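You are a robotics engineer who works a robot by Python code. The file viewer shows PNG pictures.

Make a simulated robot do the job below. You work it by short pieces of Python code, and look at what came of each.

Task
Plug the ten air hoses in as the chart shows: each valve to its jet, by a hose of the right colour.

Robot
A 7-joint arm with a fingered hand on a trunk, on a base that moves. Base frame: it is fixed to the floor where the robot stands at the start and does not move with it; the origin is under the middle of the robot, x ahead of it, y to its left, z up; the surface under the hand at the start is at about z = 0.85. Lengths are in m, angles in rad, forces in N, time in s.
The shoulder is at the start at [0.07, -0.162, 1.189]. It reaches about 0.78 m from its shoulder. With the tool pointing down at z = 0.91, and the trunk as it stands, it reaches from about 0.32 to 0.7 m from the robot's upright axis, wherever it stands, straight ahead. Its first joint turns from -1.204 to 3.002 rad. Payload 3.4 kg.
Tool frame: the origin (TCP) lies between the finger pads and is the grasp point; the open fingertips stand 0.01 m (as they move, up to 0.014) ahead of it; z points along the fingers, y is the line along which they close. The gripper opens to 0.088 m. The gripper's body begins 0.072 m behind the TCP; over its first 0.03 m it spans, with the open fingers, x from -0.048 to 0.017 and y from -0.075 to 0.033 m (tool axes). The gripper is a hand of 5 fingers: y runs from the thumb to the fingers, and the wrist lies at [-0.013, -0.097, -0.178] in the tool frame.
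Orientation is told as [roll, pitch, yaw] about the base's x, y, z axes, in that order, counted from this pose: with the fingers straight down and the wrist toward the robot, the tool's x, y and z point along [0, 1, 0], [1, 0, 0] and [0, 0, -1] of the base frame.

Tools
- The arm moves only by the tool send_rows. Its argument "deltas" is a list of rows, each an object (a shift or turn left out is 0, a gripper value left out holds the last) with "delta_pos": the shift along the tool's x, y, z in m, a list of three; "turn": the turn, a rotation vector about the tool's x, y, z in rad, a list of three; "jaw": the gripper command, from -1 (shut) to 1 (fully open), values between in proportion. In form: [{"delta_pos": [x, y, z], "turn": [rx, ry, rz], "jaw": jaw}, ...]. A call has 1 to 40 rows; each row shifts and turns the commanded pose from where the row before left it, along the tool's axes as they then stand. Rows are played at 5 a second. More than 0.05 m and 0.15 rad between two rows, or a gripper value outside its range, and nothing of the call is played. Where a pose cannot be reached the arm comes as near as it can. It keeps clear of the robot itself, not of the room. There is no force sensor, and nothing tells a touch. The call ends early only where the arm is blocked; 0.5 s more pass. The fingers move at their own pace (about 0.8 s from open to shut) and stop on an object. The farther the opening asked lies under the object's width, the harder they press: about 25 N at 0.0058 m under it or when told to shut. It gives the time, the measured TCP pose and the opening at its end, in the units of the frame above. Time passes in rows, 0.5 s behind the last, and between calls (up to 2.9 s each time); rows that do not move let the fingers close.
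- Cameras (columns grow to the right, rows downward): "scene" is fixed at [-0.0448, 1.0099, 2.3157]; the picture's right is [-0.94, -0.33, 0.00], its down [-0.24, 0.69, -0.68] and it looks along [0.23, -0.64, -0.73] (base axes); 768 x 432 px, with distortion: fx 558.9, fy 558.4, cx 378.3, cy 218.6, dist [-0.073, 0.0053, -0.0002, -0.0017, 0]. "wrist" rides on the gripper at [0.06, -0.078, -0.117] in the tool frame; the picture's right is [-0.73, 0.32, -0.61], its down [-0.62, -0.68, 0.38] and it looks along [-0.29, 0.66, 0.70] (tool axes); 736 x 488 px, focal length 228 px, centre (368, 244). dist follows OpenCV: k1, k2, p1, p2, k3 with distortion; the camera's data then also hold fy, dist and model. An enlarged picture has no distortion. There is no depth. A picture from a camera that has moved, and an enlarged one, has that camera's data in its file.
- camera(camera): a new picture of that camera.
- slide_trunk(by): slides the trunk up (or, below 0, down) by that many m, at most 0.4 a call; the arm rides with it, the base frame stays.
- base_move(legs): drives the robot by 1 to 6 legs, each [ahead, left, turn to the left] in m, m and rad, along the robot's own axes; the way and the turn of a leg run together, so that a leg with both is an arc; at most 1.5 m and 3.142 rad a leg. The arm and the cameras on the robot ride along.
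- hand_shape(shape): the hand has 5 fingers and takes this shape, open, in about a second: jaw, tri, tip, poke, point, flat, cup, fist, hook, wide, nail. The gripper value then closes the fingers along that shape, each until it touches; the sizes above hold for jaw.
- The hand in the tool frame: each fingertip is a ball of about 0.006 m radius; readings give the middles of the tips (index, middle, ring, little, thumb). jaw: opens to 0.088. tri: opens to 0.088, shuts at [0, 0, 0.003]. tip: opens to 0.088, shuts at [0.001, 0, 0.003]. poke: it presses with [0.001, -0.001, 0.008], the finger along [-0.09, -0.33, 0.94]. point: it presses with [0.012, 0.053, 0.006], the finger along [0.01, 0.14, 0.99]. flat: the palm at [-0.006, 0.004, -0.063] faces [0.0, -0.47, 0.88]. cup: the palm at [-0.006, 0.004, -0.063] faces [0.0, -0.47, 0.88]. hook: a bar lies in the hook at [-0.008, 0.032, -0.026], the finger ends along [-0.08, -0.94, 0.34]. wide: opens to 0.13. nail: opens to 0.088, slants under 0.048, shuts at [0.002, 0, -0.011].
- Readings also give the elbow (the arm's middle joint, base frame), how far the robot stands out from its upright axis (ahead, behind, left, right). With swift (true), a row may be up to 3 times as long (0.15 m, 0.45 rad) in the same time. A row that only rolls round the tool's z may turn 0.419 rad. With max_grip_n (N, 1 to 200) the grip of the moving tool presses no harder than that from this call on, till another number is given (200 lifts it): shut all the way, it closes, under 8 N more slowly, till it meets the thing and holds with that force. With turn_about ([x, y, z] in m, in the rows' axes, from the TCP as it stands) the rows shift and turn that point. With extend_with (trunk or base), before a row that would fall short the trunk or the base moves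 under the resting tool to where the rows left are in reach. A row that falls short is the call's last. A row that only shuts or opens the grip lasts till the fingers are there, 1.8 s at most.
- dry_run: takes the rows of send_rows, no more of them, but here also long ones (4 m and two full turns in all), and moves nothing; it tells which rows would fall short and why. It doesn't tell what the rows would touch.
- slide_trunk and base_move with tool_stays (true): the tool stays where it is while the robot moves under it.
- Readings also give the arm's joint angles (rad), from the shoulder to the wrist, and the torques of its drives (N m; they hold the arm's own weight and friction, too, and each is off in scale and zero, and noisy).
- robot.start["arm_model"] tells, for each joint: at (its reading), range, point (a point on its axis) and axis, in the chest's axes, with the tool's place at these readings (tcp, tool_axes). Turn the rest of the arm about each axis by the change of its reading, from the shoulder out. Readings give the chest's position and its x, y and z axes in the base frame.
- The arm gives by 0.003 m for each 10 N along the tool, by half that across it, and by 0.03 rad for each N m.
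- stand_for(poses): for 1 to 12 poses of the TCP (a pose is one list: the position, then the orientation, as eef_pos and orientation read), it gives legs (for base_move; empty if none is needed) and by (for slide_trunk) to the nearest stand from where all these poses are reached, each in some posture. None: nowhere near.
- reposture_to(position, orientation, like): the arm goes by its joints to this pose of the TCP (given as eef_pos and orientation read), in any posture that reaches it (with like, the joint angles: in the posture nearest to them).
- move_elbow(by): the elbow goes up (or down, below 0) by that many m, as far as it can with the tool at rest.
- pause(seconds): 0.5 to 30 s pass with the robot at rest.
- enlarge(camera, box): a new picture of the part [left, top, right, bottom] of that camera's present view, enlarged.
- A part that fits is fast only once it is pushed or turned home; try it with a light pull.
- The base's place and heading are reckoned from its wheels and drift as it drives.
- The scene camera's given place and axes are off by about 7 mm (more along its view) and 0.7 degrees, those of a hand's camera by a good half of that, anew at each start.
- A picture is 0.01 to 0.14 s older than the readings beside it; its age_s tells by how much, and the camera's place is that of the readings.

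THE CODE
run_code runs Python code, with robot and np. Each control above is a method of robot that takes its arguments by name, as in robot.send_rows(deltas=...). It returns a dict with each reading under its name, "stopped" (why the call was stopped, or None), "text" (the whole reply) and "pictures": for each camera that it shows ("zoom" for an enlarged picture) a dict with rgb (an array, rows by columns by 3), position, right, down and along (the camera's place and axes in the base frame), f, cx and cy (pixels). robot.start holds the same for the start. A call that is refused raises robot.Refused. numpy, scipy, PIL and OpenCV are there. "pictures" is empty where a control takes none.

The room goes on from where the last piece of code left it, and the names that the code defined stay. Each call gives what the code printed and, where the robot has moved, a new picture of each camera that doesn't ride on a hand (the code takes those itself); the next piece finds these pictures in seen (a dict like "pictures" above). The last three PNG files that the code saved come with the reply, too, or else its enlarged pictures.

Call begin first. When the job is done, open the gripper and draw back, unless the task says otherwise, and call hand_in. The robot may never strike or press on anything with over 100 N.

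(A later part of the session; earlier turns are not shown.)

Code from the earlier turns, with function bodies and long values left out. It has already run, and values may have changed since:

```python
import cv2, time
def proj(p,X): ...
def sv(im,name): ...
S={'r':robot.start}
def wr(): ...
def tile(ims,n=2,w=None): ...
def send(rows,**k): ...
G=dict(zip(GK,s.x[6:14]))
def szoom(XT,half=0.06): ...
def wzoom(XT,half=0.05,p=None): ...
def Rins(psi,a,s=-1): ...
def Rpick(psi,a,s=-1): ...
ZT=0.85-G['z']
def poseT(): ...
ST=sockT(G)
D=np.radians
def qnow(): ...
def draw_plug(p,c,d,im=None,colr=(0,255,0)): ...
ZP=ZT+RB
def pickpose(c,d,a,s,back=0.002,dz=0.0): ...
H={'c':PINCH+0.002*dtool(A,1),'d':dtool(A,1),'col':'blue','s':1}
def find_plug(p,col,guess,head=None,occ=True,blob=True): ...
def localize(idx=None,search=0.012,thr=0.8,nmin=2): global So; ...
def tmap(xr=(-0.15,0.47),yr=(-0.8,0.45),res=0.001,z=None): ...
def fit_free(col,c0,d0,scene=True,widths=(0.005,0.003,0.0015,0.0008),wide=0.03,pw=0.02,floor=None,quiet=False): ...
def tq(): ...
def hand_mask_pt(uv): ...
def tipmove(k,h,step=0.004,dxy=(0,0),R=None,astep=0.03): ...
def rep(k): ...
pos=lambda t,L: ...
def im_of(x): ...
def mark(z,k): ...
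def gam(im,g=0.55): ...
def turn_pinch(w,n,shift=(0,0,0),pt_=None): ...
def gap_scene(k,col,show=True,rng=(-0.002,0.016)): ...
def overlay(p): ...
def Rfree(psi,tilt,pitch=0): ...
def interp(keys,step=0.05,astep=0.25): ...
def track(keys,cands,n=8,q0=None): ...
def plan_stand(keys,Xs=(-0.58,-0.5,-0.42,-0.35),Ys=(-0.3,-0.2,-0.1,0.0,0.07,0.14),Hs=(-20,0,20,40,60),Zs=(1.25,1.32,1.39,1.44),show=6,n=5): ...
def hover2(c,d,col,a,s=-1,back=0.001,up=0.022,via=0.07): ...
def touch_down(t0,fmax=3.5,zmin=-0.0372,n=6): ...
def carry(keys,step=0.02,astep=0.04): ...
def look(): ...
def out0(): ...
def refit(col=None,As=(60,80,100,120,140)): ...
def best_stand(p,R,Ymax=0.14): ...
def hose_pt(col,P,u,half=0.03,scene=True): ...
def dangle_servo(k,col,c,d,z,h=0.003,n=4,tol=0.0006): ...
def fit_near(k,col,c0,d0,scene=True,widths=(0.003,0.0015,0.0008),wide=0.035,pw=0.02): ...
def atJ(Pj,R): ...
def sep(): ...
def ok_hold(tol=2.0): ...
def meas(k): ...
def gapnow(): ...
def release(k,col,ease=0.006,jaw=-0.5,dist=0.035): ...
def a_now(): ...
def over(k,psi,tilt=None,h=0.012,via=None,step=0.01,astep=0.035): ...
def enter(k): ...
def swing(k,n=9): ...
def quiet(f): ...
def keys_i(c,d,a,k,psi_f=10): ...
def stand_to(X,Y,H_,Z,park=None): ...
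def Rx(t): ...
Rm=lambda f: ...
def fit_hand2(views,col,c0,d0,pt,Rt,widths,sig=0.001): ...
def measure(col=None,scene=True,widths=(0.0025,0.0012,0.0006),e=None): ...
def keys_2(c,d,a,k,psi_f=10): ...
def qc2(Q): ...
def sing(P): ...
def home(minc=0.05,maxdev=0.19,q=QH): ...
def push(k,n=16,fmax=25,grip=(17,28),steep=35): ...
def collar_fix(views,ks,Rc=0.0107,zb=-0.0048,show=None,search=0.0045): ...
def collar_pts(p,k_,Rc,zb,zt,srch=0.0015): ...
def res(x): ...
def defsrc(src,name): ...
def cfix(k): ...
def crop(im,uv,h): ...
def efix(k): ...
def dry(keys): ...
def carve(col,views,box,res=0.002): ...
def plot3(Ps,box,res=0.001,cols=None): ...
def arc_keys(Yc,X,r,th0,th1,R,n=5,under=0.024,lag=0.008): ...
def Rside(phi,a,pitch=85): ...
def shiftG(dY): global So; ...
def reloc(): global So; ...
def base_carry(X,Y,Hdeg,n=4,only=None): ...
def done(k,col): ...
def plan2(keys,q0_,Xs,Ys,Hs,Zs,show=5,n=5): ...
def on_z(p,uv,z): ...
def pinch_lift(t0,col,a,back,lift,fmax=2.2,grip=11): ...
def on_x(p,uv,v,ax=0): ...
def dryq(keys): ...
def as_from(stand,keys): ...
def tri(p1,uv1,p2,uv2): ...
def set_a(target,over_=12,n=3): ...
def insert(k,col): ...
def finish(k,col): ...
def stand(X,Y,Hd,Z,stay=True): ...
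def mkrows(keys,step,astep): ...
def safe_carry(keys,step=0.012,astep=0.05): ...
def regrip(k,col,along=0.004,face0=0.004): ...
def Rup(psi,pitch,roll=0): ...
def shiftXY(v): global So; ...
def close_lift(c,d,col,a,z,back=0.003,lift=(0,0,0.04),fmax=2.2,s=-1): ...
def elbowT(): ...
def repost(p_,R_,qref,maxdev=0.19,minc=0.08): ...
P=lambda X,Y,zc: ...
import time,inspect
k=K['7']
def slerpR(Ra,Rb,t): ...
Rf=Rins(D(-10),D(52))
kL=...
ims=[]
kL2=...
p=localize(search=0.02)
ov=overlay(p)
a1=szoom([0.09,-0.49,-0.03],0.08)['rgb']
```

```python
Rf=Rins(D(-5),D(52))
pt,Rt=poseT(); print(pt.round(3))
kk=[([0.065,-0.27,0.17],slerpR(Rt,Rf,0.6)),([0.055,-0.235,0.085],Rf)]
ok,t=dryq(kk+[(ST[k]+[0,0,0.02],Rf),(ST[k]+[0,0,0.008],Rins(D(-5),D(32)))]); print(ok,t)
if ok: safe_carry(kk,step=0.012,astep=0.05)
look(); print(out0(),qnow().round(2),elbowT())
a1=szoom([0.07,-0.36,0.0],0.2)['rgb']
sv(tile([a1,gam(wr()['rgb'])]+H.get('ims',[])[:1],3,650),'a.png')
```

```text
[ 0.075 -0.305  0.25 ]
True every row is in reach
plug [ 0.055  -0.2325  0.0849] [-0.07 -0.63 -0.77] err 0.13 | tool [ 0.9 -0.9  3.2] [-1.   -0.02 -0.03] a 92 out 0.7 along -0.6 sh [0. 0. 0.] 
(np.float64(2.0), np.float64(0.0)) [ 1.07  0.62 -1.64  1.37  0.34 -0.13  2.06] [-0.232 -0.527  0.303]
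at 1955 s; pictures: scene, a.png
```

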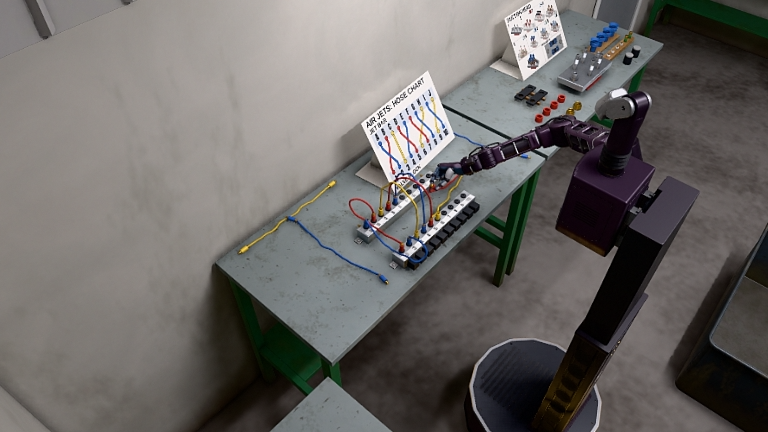

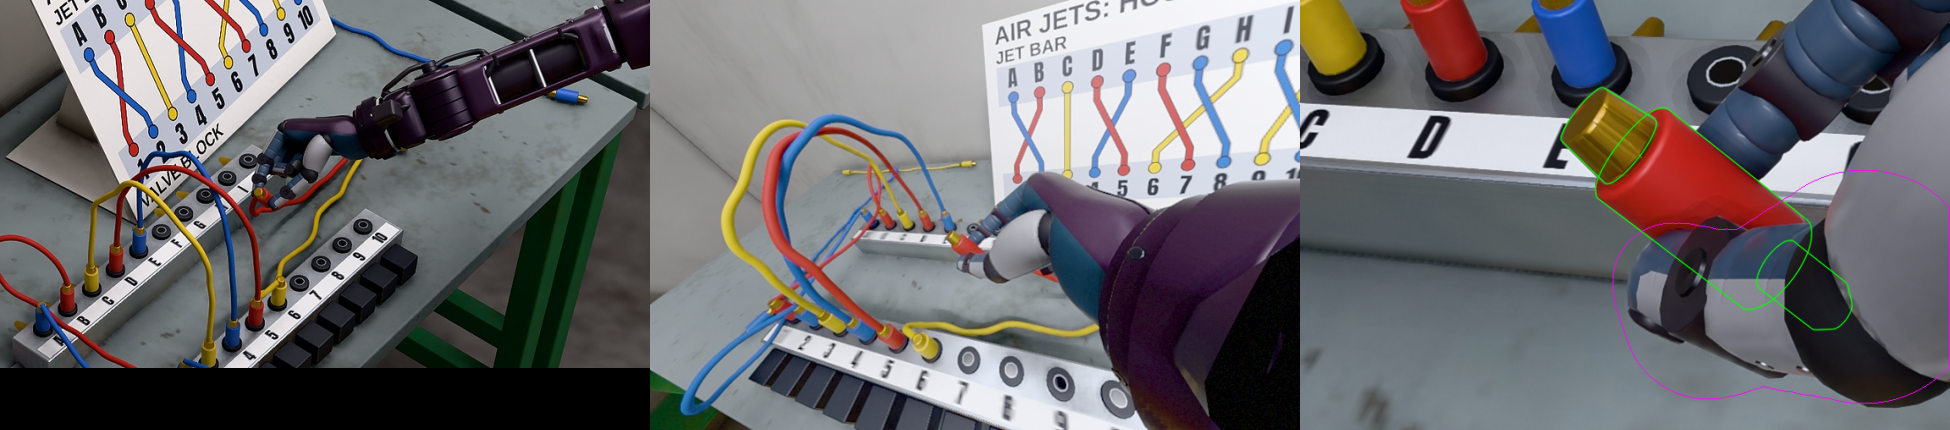

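```python
p=localize(); measure()
pt,Rt=poseT()
z1=szoom(pt+[0,0,-0.03],0.07)
sv(tile([z1['rgb'],gam(wzoom(pt+[0.0,0,-0.04],0.06)['rgb'])],2,900),'a.png')
Ps=carve('red',[z1,wr() if False else p],((0.0,0.14),(-0.36,-0.18),(-0.045,0.12)))
print(type(Ps))
```

```text
localized ['9', 'F'] res 0.00 shift [-0.2 -0.6  0.1] turn [-0.   0.1 -1.2]
plug [ 0.0558 -0.2298  0.0841] [-0.02 -0.59 -0.81] err 0.23 | tool [ 0.8 -0.2  4.1] [-1.    0.03  0.03] a 88 out 1.7 along -0.5 sh [ 0.3 -1.2  0. ] 
<class 'numpy.ndarray'>
at 1955 s; pictures: a.png
```

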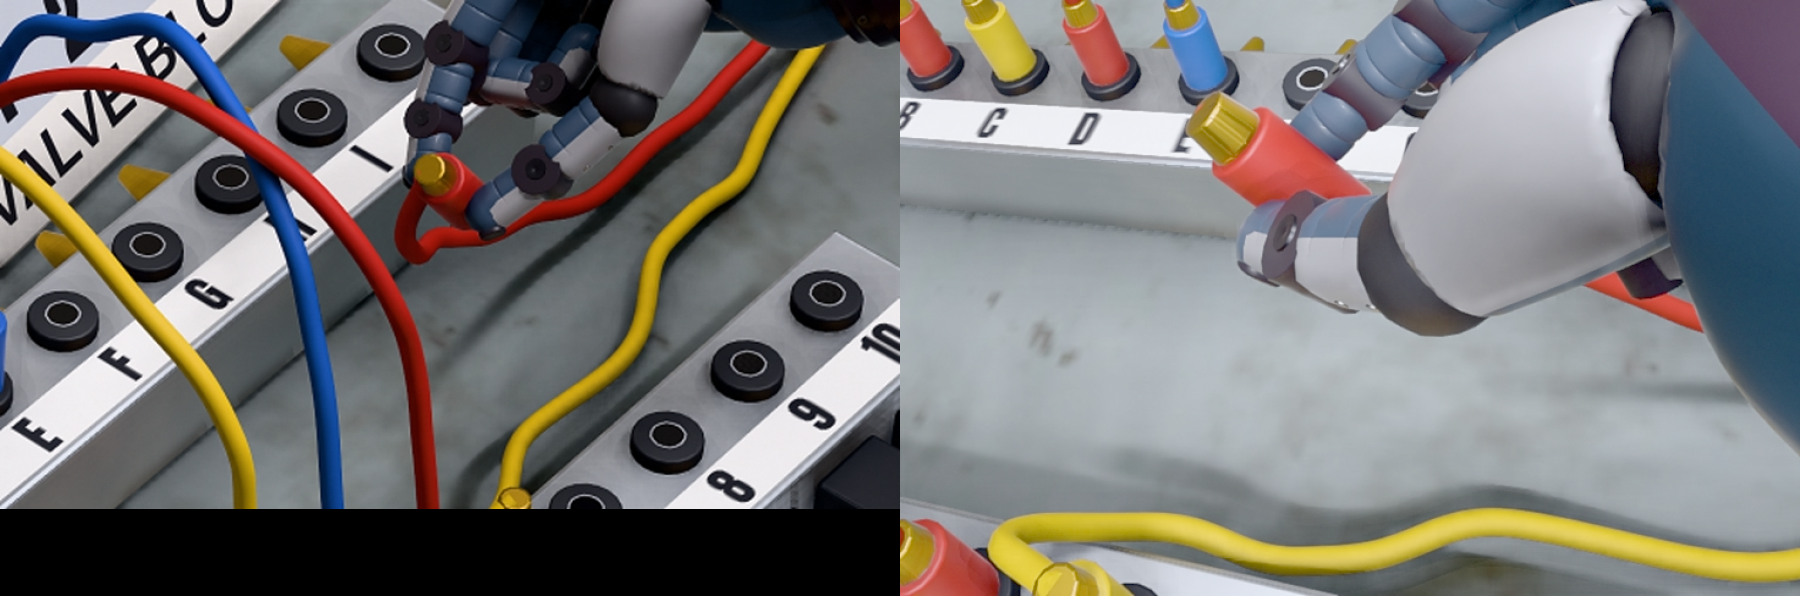

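```python
tipmove(k,0.009,dxy=(0.045,0),step=0.008)
meas(k); z1=szoom(poseT()[0]+[0,0,-0.02],0.06)
tipmove(k,0.0075,dxy=(0.002,0),step=0.005)
meas(k); print(out0())
pt,Rt=poseT()
z2=szoom(pt+[0,0,-0.02],0.05)
sv(tile([z1['rgb'],z2['rgb']]+H['ims'][:2],2,800),'a.png')
```

```text
plug [ 0.0454 -0.2123  0.0244] [-0.01 -0.63 -0.78] err 0.28 | tool [ 0.7 -0.   4.4] [-1.    0.04 -0.01] a 91 out 1.9 along -0.5 sh [-0.4 -0.5 -0.1] e
   tip ball [45.1  0.7  7.7] tilt 38.8 gap 14.3 tips [[-0.4, 9.7, 3.9], [0.7, -12.5, 3.5]]
plug [ 0.0011 -0.2145  0.0234] [ 0.01 -0.65 -0.76] err 0.27 | tool [0.6 0.2 4.8] [-1.    0.06 -0.04] a 92 out 2.3 along -0.4 sh [-0.  -0.9  0.2] e
   tip ball [ 1.4 -2.1  7.1] tilt 40.6 gap 13.6 tips [[-0.4, 9.7, 3.9], [0.7, -12.5, 3.5]]
(np.float64(2.0), np.float64(-0.5))
at 1959 s; pictures: scene, a.png
```

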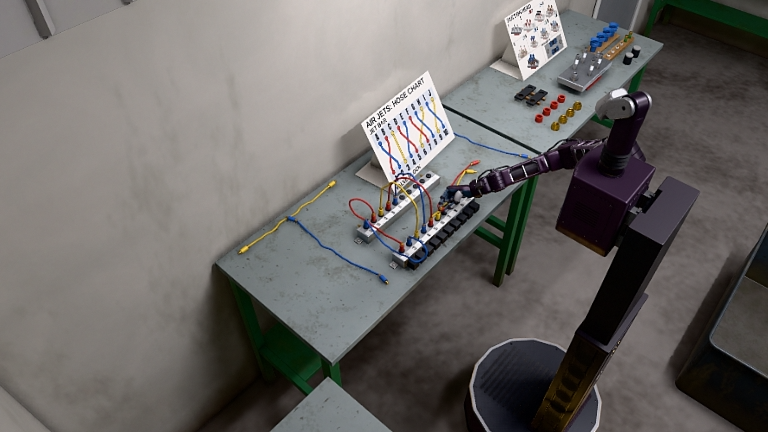

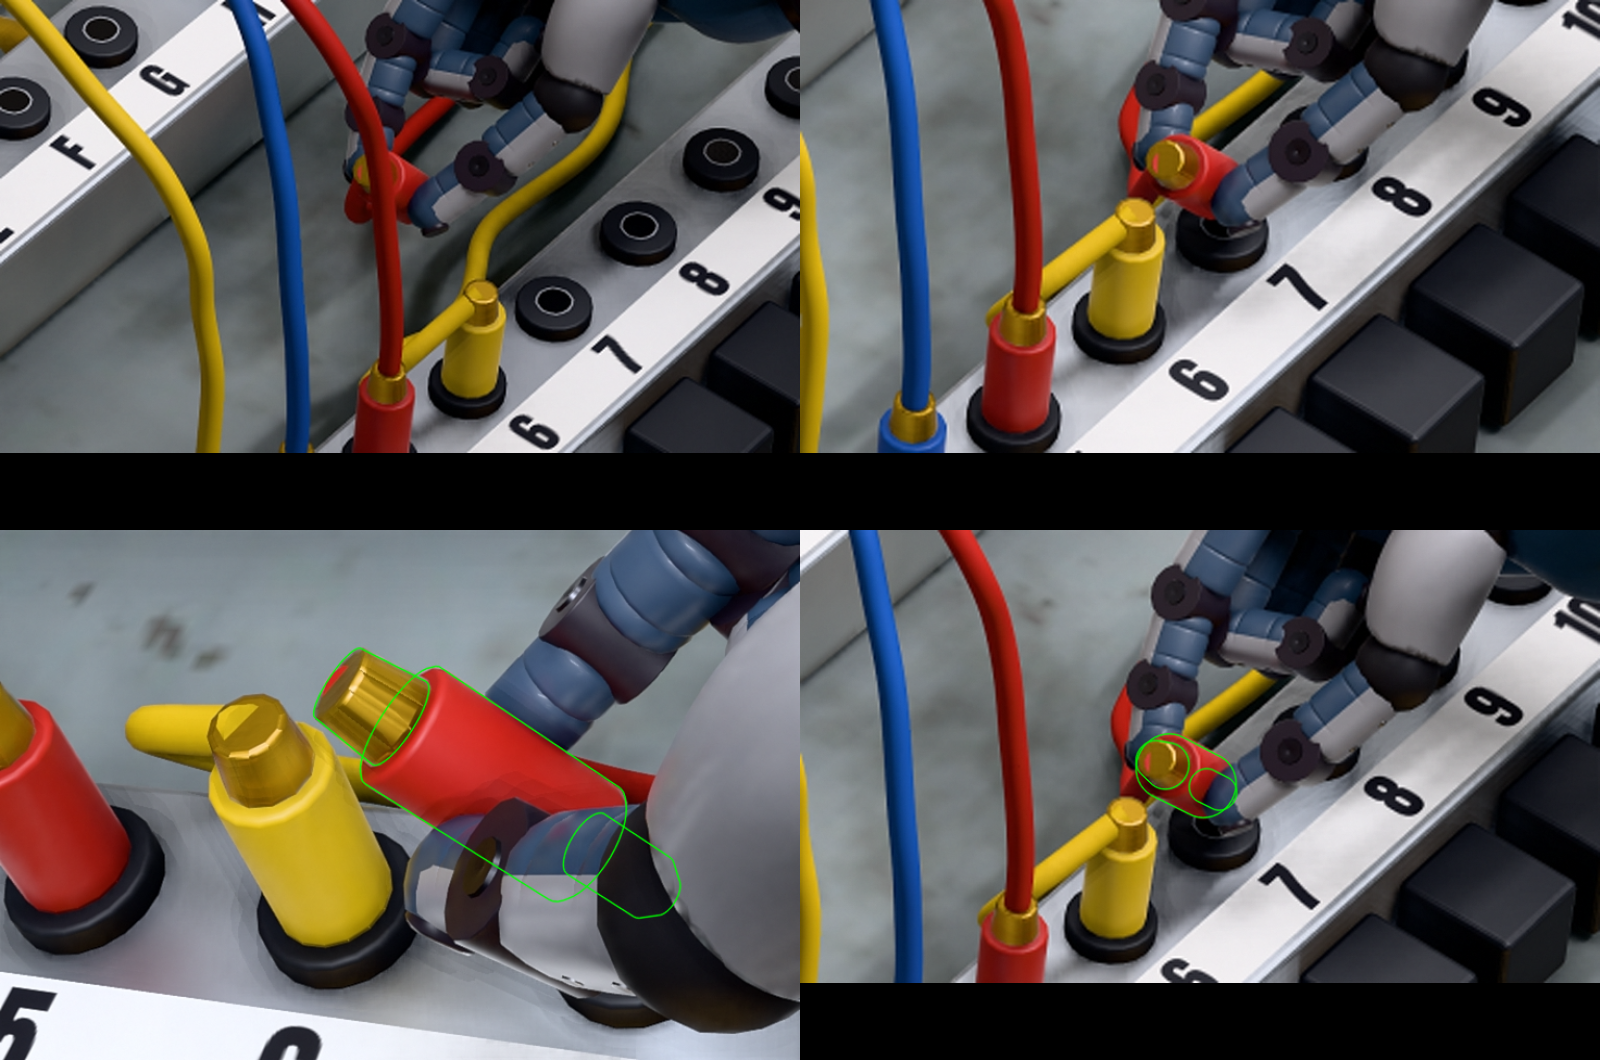

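```python
S['h0']=0.0055
tp=enter(k)
sv(tile(H['ims'][:2],2,800),'a.png')
```

```text
plug [ 0.0001 -0.212   0.023 ] [ 0.01 -0.67 -0.75] err 0.30 | tool [0.5 0.1 4.7] [-1.    0.06 -0.06] a 94 out 2.2 along -0.4 sh [ 0.  -0.8  0.2] e
   tip ball [0.2 0.2 7. ] tilt 41.8 gap 13.3 tips [[-0.4, 9.7, 3.9], [0.7, -12.5, 3.5]]
plug [-0.0012 -0.2119  0.0167] [ 0.04 -0.69 -0.72] err 0.26 | tool [0.3 0.  4.9] [-0.99  0.1  -0.1 ] a 96 out 2.4 along -0.2 sh [ 0.1 -0.7 -0.1] e
   tip ball [-0.2 -0.3  1.1] tilt 43.8 gap 7.3 tips [[0.7, 10.0, 3.8], [-1.5, -11.6, 3.1]]
fz 1.7
plug [-0.0013 -0.2115  0.0156] [ 0.04 -0.71 -0.7 ] err 0.27 | tool [1.3 0.3 4.7] [-0.99  0.1  -0.12] a 97 out 2.1 along -1.2 sh [-0.  -0.8 -0. ] e
   tip ball [-0.5 -0.3  0.5] tilt 45.5 gap 6.5 tips [[0.7, 10.0, 3.8], [-1.5, -11.6, 3.1]]
fz 4.3
at 1963 s; pictures: scene, a.png
```

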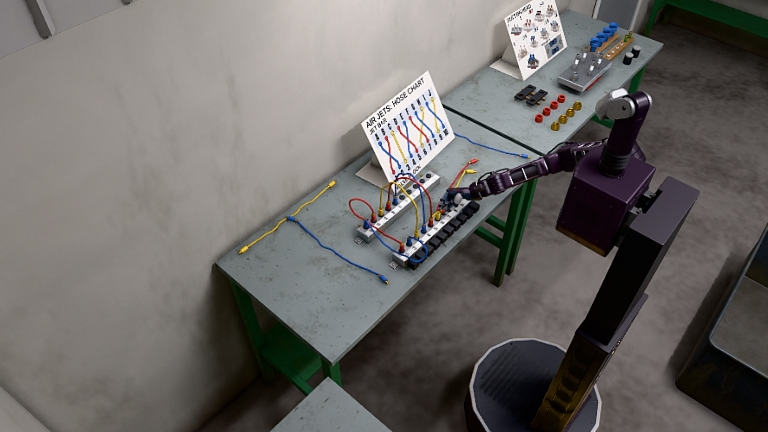

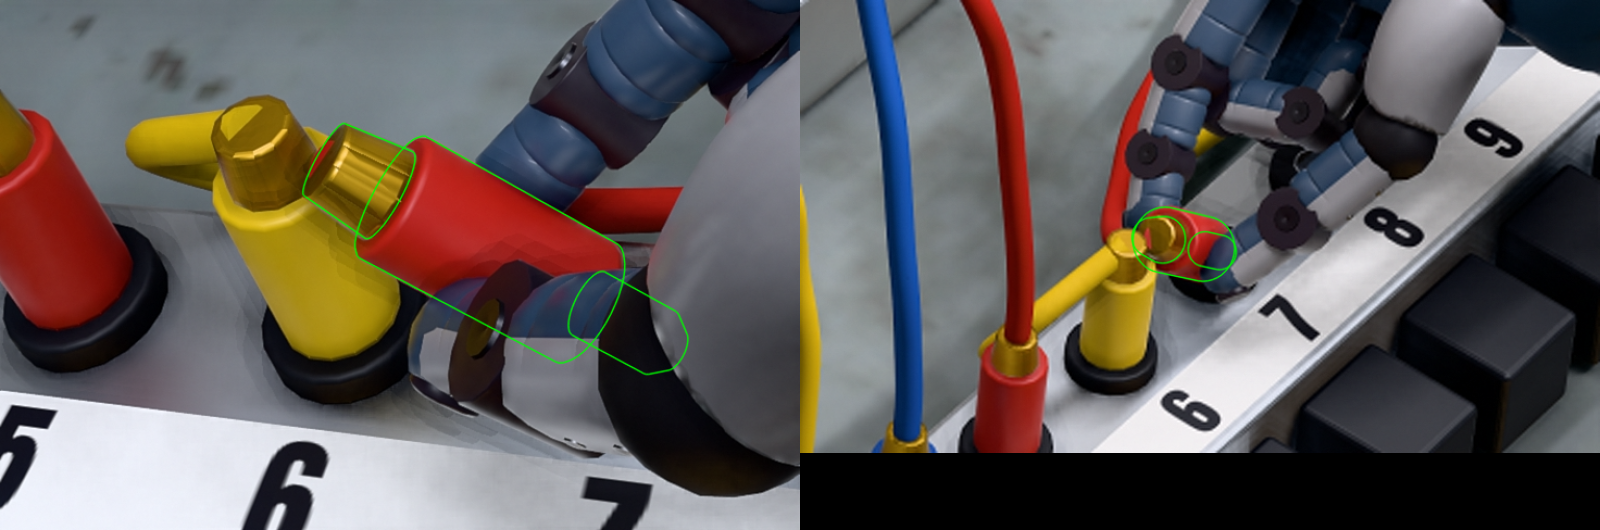

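```python
swing(k,n=4)
sv(tile(H['ims'][:2],2,800),'a.png')
```

```text
plug [-0.0014 -0.2122  0.0165] [ 0.05 -0.67 -0.75] err 0.27 | tool [1.8 0.2 4.7] [-0.99  0.1  -0.06] a 94 out 2.1 along -1.6 sh [ 0.1 -0.6 -0.1] e
   tip ball [-0.4 -0.1  0.5] tilt 41.8 gap 6.8 tips [[2.6, 10.2, 4.2], [-0.3, -11.0, 2.6]]
fz 3.6
plug [-0.0012 -0.2137  0.0179] [ 0.05 -0.58 -0.81] err 0.25 | tool [2.5 0.4 5. ] [-0.99  0.09  0.04] a 88 out 2.6 along -2.1 sh [ 0.2 -0.6  0.1] e
   tip ball [-0.1  0.2  0.4] tilt 35.8 gap 7.3 tips [[2.6, 10.2, 4.2], [1.8, -11.7, 2.9]]
fz 5.7
plug [-0.0008 -0.215   0.0188] [ 0.03 -0.53 -0.85] err 0.24 | tool [3.1 0.3 5. ] [-0.99  0.07  0.1 ] a 84 out 2.7 along -2.5 sh [ 0.2 -0.5  0. ] e
   tip ball [-0.1  0.1  0.6] tilt 32.1 gap 7.8 tips [[2.6, 10.2, 4.2], [1.8, -11.7, 2.9]]
fz 7.2
plug [ 0.0003 -0.2173  0.0207] [ 0.   -0.43 -0.9 ] err 0.27 | tool [3.8 0.5 4.9] [-0.98  0.03  0.21] a 78 out 3.0 along -2.9 sh [ 0.3 -0.5 -0. ] e
   tip ball [ 0.3 -0.1  1.3] tilt 25.5 gap 9.0 tips [[2.6, 10.2, 4.2], [1.8, -11.3, 2.5]]
fz 8.0
at 1969 s; pictures: scene, a.png
```

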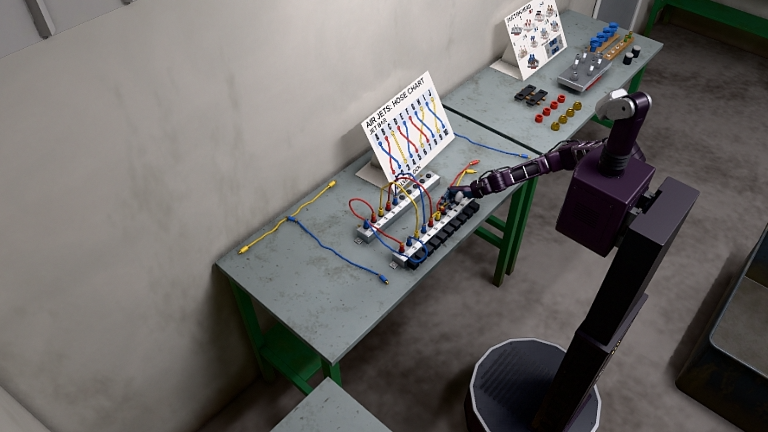

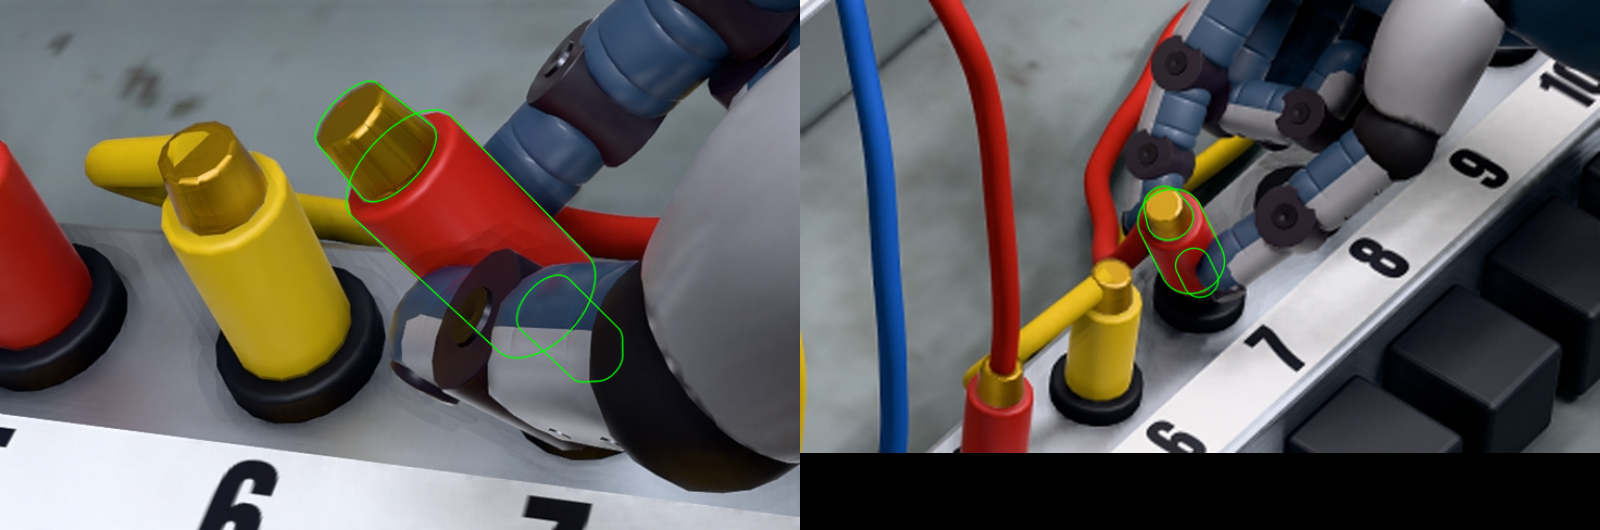

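```python
swing(k,n=7); print(out0())
sv(tile(H['ims'][:2],2,800),'a.png')
```

```text
plug [ 0.0007 -0.219   0.0214] [-0.01 -0.37 -0.93] err 0.28 | tool [4.2 0.6 5.5] [-0.96  0.01  0.27] a 74 out 3.9 along -2.9 sh [ 0.2 -0.4 -0.3] e
   tip ball [ 0.4 -0.5  1.5] tilt 21.7 gap 9.4 tips [[2.6, 10.2, 4.2], [1.8, -11.3, 2.5]]
fz 7.9
plug [ 0.001  -0.2226  0.023 ] [-0.03 -0.22 -0.98] err 0.30 | tool [5.4 0.9 6.1] [-0.91 -0.02  0.42] a 65 out 5.4 along -3.1 sh [ 0.1 -0.3 -0.2] e
   tip ball [ 0.4 -0.8  2. ] tilt 12.6 gap 10.3 tips [[2.6, 10.2, 4.2], [2.2, -10.4, 3.4]]
fz 6.7
plug [ 0.0012 -0.2246  0.0235] [-0.04 -0.14 -0.99] err 0.29 | tool [5.8 1.1 6. ] [-0.87 -0.03  0.49] a 61 out 5.8 along -3.1 sh [ 0.1 -0.3 -0.3] e
   tip ball [ 0.4 -1.2  2.3] tilt 8.4 gap 10.7 tips [[2.6, 10.2, 4.2], [2.2, -10.4, 3.4]]
fz 5.9
plug [-0.0029 -0.2237  0.022 ] [ 0.19 -0.49 -0.85] err 0.83 | tool [ 8.1 -1.6 12.1] [-0.96  0.23  0.15] a 81 out 10.7 along -6.4 sh [ 0.5  1.8 -2.6] e
   tip ball [ 1.2 -7.9  3.8] tilt 32.0 gap 11.0 tips [[2.6, 10.2, 4.2], [2.2, -10.4, 3.4]]
fz 6.1
Traceback (most recent call last):
  File "code345", line 1, in <module>
    swing(k,n=7); print(out0())
    ~~~~~^^^^^^^
  File "code166", line 15, in swing
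    if np.linalg.norm(tp[:2])>0.0045: raise RuntimeError('tip off the hole')
                                      ^^^^^^^^^^^^^^^^^^^^^^^^^^^^^^^^^^^^^^
RuntimeError: tip off the hole
at 1972 s; pictures: scene, 4070_zoom.png, 4071_zoom.png, 4072_zoom.png
```

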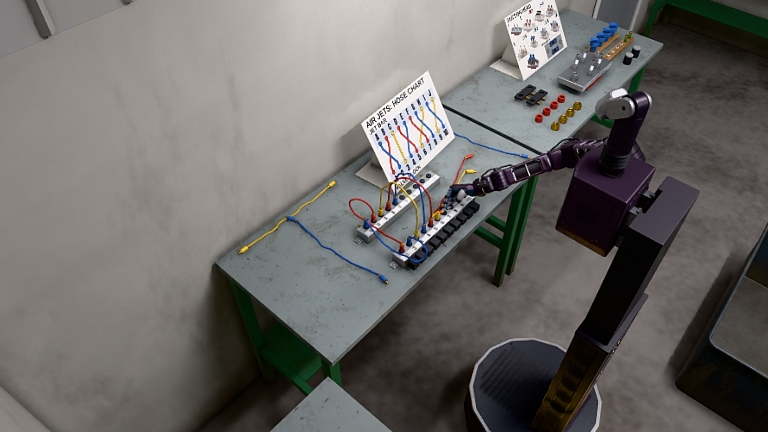

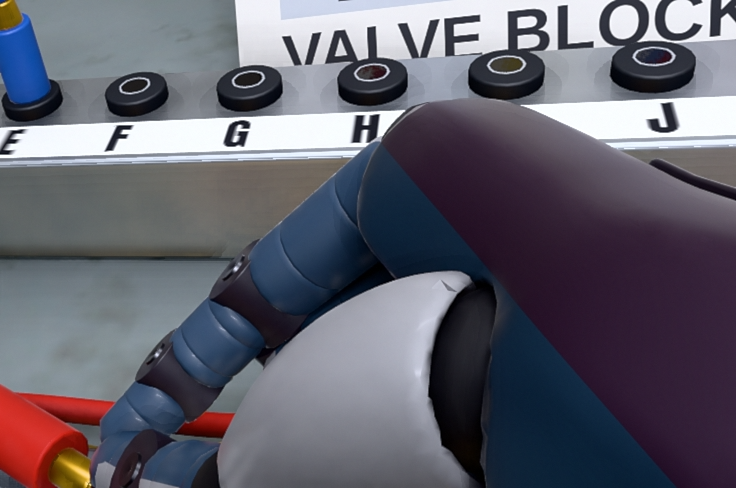

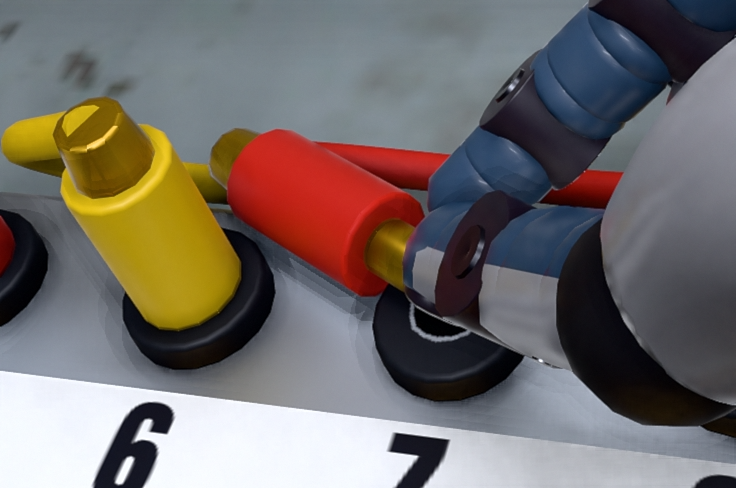

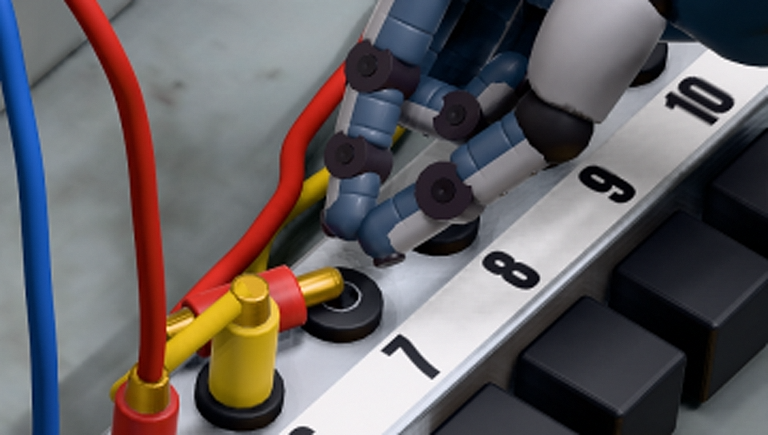

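```python
pt,Rt=poseT()
carry([(pt+[0,-0.005,0.02],None)],step=0.005); send([{'jaw':-0.55}],max_grip_n=11)
safe_carry([([0.03,-0.27,0.11],Rins(D(0),D(25)))],step=0.015,astep=0.08)
p=localize()
z1=szoom([0.04,-0.22,-0.02],0.07); z2=wzoom([0.04,-0.22,-0.02],0.07)
sv(tile([z1['rgb'],gam(z2['rgb']),tmap(xr=(-0.1,0.3),yr=(-0.75,-0.05)),wr()['rgb']],2,850),'a.png')
```

```text
localized ['9', 'F', 'G', 'H'] res 0.03 shift [1.1 0.5 0.4] turn [-0.5  0.3  0.2]
at 1977 s; pictures: scene, a.png
```

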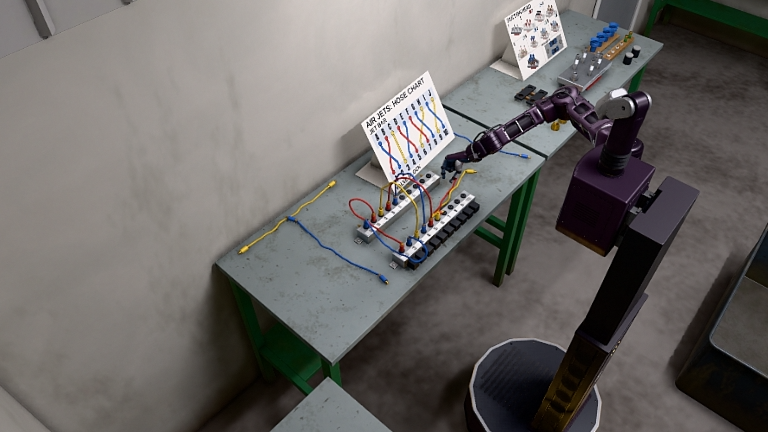

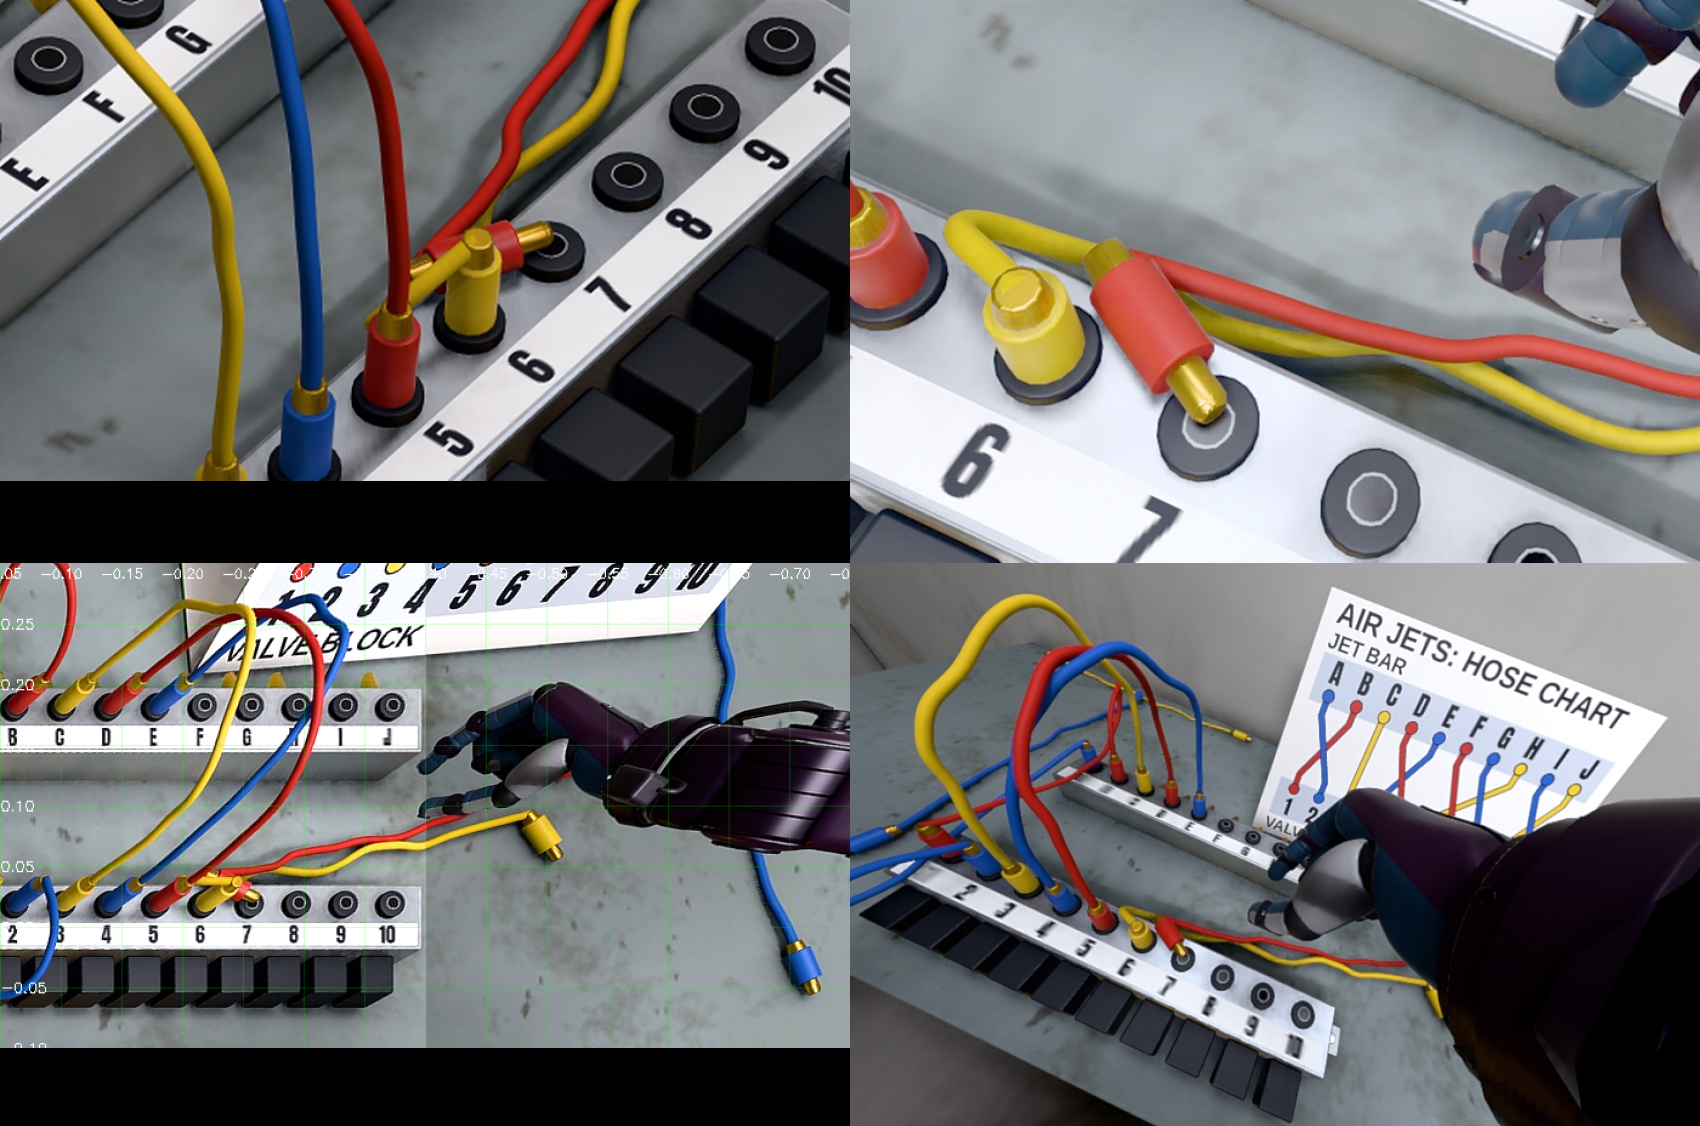

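```python
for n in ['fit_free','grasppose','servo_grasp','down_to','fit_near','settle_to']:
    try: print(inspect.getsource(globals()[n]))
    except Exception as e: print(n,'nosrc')
d0=np.array([-0.55,-0.8,0.2]); d0/=np.linalg.norm(d0)
res_=fit_free('red',np.array([0.016,-0.208,0.002]),d0)
print(type(res_),len(res_))
c,d=res_[0],res_[1]; print(c.round(4),d.round(3))
ims=[x for x in res_ if isinstance(x,list)]
print([type(x) for x in res_])
sv(tile(ims[0][:2],2,850),'a.png')
```

```text
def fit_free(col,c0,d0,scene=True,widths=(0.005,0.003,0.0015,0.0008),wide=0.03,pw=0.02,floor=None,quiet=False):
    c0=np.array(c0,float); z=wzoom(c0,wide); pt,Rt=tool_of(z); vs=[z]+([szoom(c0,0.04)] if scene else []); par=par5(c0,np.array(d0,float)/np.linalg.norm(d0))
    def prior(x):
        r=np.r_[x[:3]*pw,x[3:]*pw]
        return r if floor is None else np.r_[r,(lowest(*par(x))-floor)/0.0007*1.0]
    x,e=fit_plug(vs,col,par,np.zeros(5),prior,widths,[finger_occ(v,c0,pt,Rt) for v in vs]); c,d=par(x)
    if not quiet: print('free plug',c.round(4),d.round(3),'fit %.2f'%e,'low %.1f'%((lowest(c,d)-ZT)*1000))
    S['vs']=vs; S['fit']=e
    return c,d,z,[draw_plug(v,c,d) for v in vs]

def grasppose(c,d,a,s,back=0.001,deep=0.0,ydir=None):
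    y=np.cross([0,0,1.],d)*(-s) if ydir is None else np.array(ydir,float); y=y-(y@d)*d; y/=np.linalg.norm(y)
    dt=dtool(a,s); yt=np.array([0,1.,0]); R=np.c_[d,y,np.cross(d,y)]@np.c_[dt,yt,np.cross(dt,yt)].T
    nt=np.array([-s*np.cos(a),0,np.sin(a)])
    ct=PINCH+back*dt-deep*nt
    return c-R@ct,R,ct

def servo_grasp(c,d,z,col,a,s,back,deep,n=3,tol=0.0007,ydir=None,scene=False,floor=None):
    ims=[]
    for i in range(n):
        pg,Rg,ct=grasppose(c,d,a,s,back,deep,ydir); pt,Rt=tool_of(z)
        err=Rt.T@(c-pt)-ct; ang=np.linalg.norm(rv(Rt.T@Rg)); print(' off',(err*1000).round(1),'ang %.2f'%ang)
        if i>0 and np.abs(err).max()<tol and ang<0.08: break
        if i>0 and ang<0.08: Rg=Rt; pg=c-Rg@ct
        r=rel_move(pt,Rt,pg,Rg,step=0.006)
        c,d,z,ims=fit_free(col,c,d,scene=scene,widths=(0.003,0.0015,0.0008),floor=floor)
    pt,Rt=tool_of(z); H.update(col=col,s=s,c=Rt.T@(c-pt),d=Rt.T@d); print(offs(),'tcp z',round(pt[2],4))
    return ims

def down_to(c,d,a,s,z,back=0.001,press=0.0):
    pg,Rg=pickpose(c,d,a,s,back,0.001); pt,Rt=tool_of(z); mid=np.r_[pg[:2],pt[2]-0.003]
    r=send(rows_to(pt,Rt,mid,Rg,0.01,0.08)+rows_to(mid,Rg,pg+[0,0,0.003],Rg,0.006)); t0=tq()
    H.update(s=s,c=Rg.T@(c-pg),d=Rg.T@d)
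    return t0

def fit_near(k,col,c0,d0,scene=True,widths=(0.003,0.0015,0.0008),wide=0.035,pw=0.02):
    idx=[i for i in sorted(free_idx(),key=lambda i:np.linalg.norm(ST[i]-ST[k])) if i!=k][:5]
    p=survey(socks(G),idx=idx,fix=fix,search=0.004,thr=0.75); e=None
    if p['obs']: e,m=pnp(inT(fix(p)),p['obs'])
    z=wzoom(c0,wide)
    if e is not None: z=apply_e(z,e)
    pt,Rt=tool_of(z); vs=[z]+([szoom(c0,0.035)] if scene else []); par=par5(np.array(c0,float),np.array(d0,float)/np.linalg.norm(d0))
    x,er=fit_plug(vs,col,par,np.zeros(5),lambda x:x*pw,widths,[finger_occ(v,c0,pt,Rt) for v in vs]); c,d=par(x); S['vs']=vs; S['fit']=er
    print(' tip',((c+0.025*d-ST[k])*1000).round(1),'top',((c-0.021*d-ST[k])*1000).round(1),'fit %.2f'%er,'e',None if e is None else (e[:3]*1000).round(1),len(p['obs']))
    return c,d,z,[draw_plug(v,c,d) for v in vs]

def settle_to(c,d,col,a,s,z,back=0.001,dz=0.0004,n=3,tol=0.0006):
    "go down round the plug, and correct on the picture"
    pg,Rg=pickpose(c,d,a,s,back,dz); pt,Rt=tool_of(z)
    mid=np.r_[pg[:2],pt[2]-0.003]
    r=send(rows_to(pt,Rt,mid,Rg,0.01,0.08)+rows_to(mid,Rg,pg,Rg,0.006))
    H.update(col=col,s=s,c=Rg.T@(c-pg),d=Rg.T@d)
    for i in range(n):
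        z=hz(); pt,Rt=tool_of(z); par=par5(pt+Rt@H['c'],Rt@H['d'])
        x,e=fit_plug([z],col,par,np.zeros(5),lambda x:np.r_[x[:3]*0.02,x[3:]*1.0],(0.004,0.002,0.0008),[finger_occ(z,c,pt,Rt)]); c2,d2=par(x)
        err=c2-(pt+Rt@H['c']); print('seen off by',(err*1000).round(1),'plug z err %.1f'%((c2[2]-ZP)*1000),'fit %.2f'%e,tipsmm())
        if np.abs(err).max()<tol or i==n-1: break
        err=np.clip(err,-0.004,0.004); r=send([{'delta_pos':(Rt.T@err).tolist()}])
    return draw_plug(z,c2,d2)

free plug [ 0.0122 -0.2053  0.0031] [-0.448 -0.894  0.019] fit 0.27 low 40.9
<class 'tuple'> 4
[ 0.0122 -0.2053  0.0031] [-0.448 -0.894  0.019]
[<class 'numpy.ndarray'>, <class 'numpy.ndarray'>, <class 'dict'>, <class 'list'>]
at 1977 s; pictures: a.png
```

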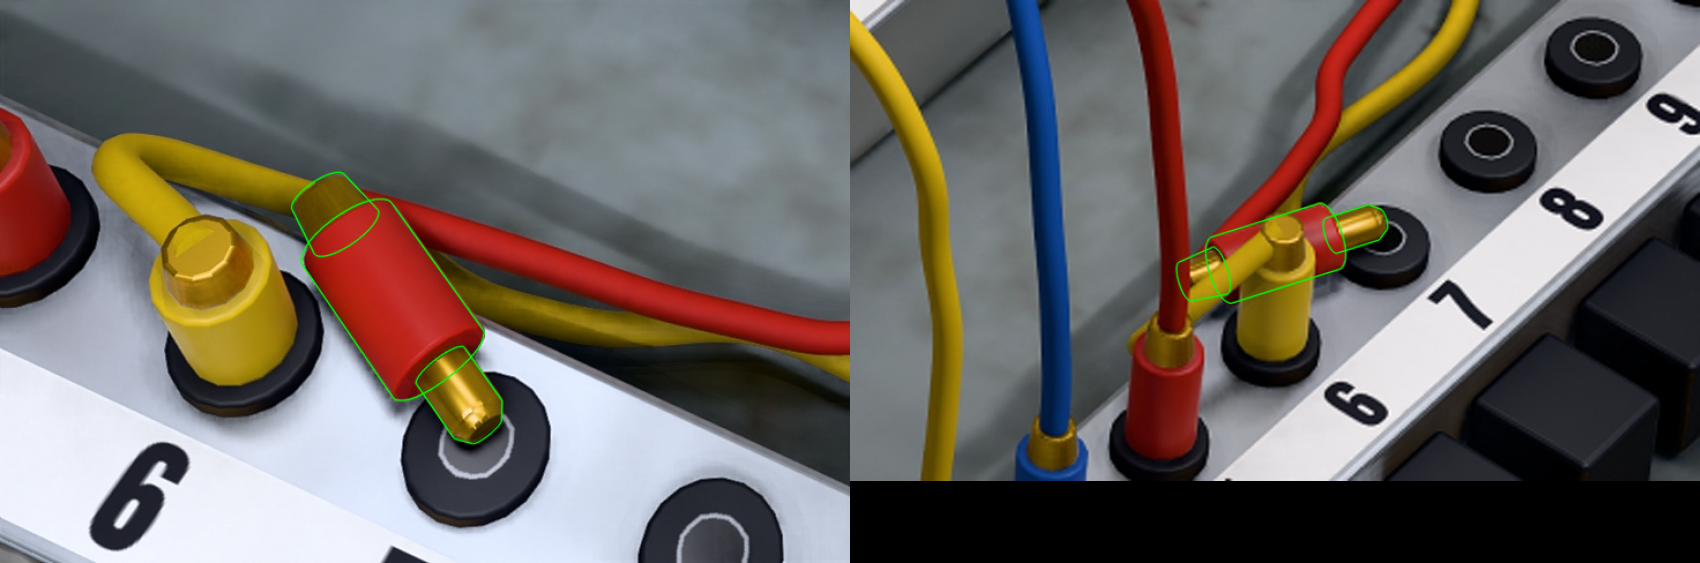

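```python
kk=[([0.06,-0.40,0.13],Rins(D(0),D(5))),([0.10,-0.52,0.10],Rpick(D(10),D(65)))]
ok,t=dryq(kk); print(ok,t)
if ok: safe_carry(kk,step=0.025,astep=0.1)
print(qnow().round(2))
z=wzoom([0.12,-0.55,ZP],0.09)
sv(tile([gam(z['rgb']),tmap(xr=(-0.1,0.3),yr=(-0.78,-0.3)),wr()['rgb']],3,650),'a.png')
```

```text
True every row is in reach
[ 1.64  0.7  -2.25  1.31  0.85 -0.67  0.87]
at 1980 s; pictures: scene, a.png
```

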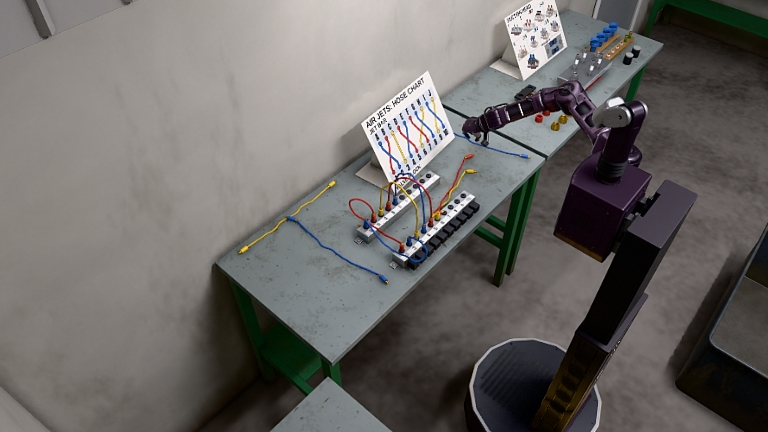

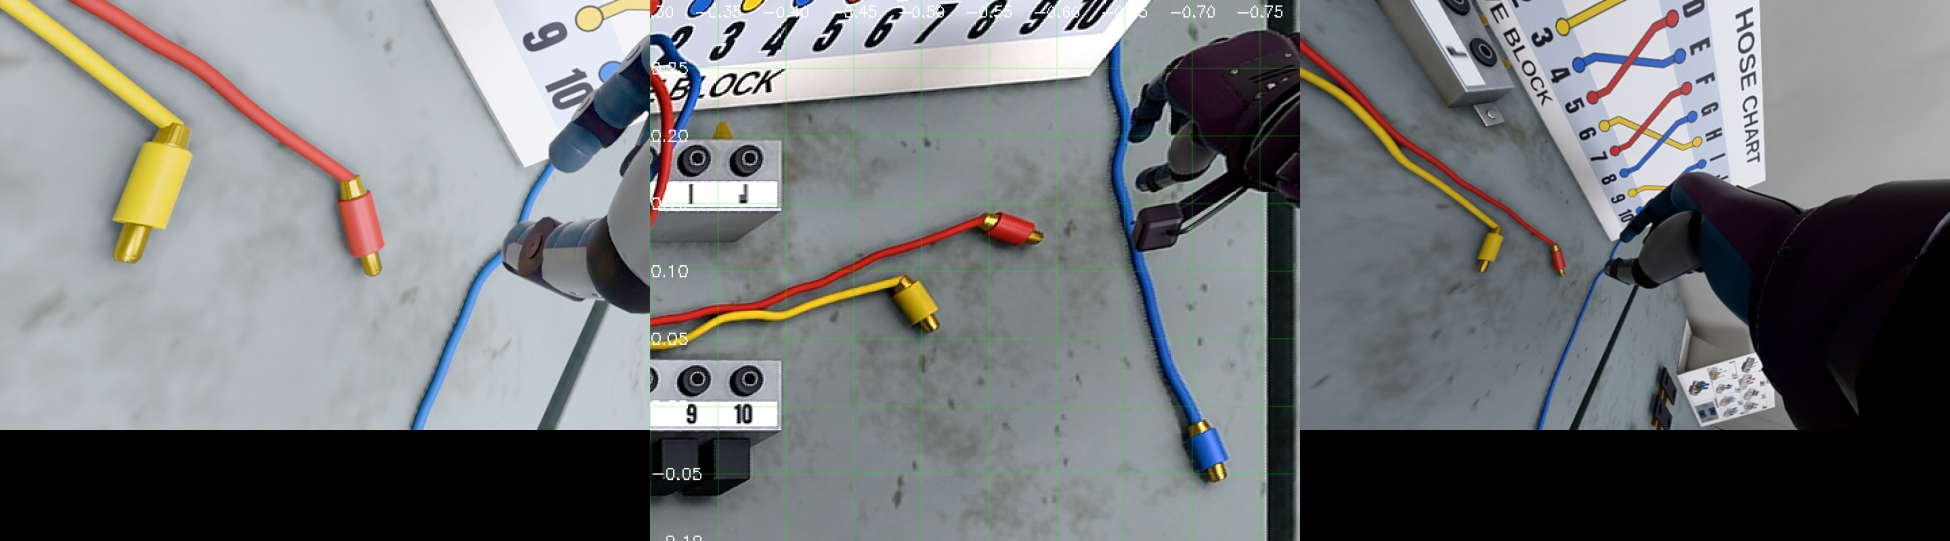

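```python
c,d,e=find_plug(z,'red',np.array([0.127,-0.56,ZP]),D(-115)); print(c.round(4),d.round(3),e,np.degrees(np.arctan2(d[1],d[0])))
a=D(52); pg,Rg=pickpose(c,d,a,-1,0.001)
kP=[(pg+[0,0,0.06],Rg),(pg,Rg),(pg+[0,0.0,0.05],Rg),([0.12,-0.56,0.15],Rup(-15,45,0)),([0.13,-0.58,0.27],Rup(-10,85,0)),([0.15,-0.62,0.42],Rup(-10,90,0))]
print(dryq(kP[:3])); print(dryq(kP))
kall=kP+kL[1:]
print(dryq(kall))
plan_stand(kall,Xs=(-0.6,-0.54,-0.48,-0.42),Ys=(-0.58,-0.5,-0.42,-0.34,-0.26),Hs=(-20,0,20,40),Zs=(1.26,1.32,1.38))
sv(draw_plug(z,c,d),'a.png')
```

```text
[ 0.1317 -0.5656 -0.0381] [-0.329 -0.944  0.   ] 0.18360738672453134 -109.2096252081176
(False, 'would fall short: row 2, 3, 4 (row 2: the arm is stretched; short by 0.013 m and 0.07 rad; the last pose is in reach with the trunk moved by -0.1 m; w')
(False, 'would fall short: row 2, 3, 4 (row 2: the arm is stretched; short by 0.013 m and 0.07 rad; another posture of the arm reaches the last pose; with exte')
(False, 'would fall short: row 2, 3, 4 (row 2: the arm is stretched; short by 0.013 m and 0.07 rad; another posture of the arm reaches the last pose; with exte')
here [22.69 22.32 22.68 23.56]
[-0.42 -0.26] 0 1.38 score 3.92 worst 2.66 [ 1.12  0.46 -1.99  1.01  0.54 -1.2   1.32] [ 0.23  0.41 -1.01  1.7  -0.13 -0.79  1.59]
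[-0.48 -0.34] 40 1.38 score 5.39 worst 3.64 [ 0.47  0.1   1.1   1.17 -1.08 -0.86  0.06] [-0.16  0.5  -0.32  1.77 -0.21 -0.83  1.74]
[-0.48 -0.26] 20 1.32 score 5.51 worst 4.06 [ 0.55  0.07  0.69  1.19 -0.92 -1.01 -0.05] [ 0.08  0.65 -0.61  1.93  0.02 -0.92  1.6 ]
[-0.54 -0.26] 20 1.26 score 5.80 worst 3.78 [ 1.18  0.86 -1.62  0.96  0.6  -1.24  0.94] [ 0.33  0.73 -0.66  1.9   0.26 -1.01  1.56]
[-0.48 -0.26] 40 1.38 score 6.37 worst 4.42 [ 0.19  0.38  0.79  1.1  -0.65 -1.    0.21] [-0.39  0.44  0.01  1.83 -0.   -0.66  1.4 ]
[-0.42 -0.26] 20 1.38 score 6.63 worst 4.98 [ 0.3   0.06  0.59  1.29 -0.83 -0.99  0.09] [-0.16  0.49 -0.51  1.86 -0.19 -0.77  1.56]
at 1980 s; pictures: scene, a.png
```

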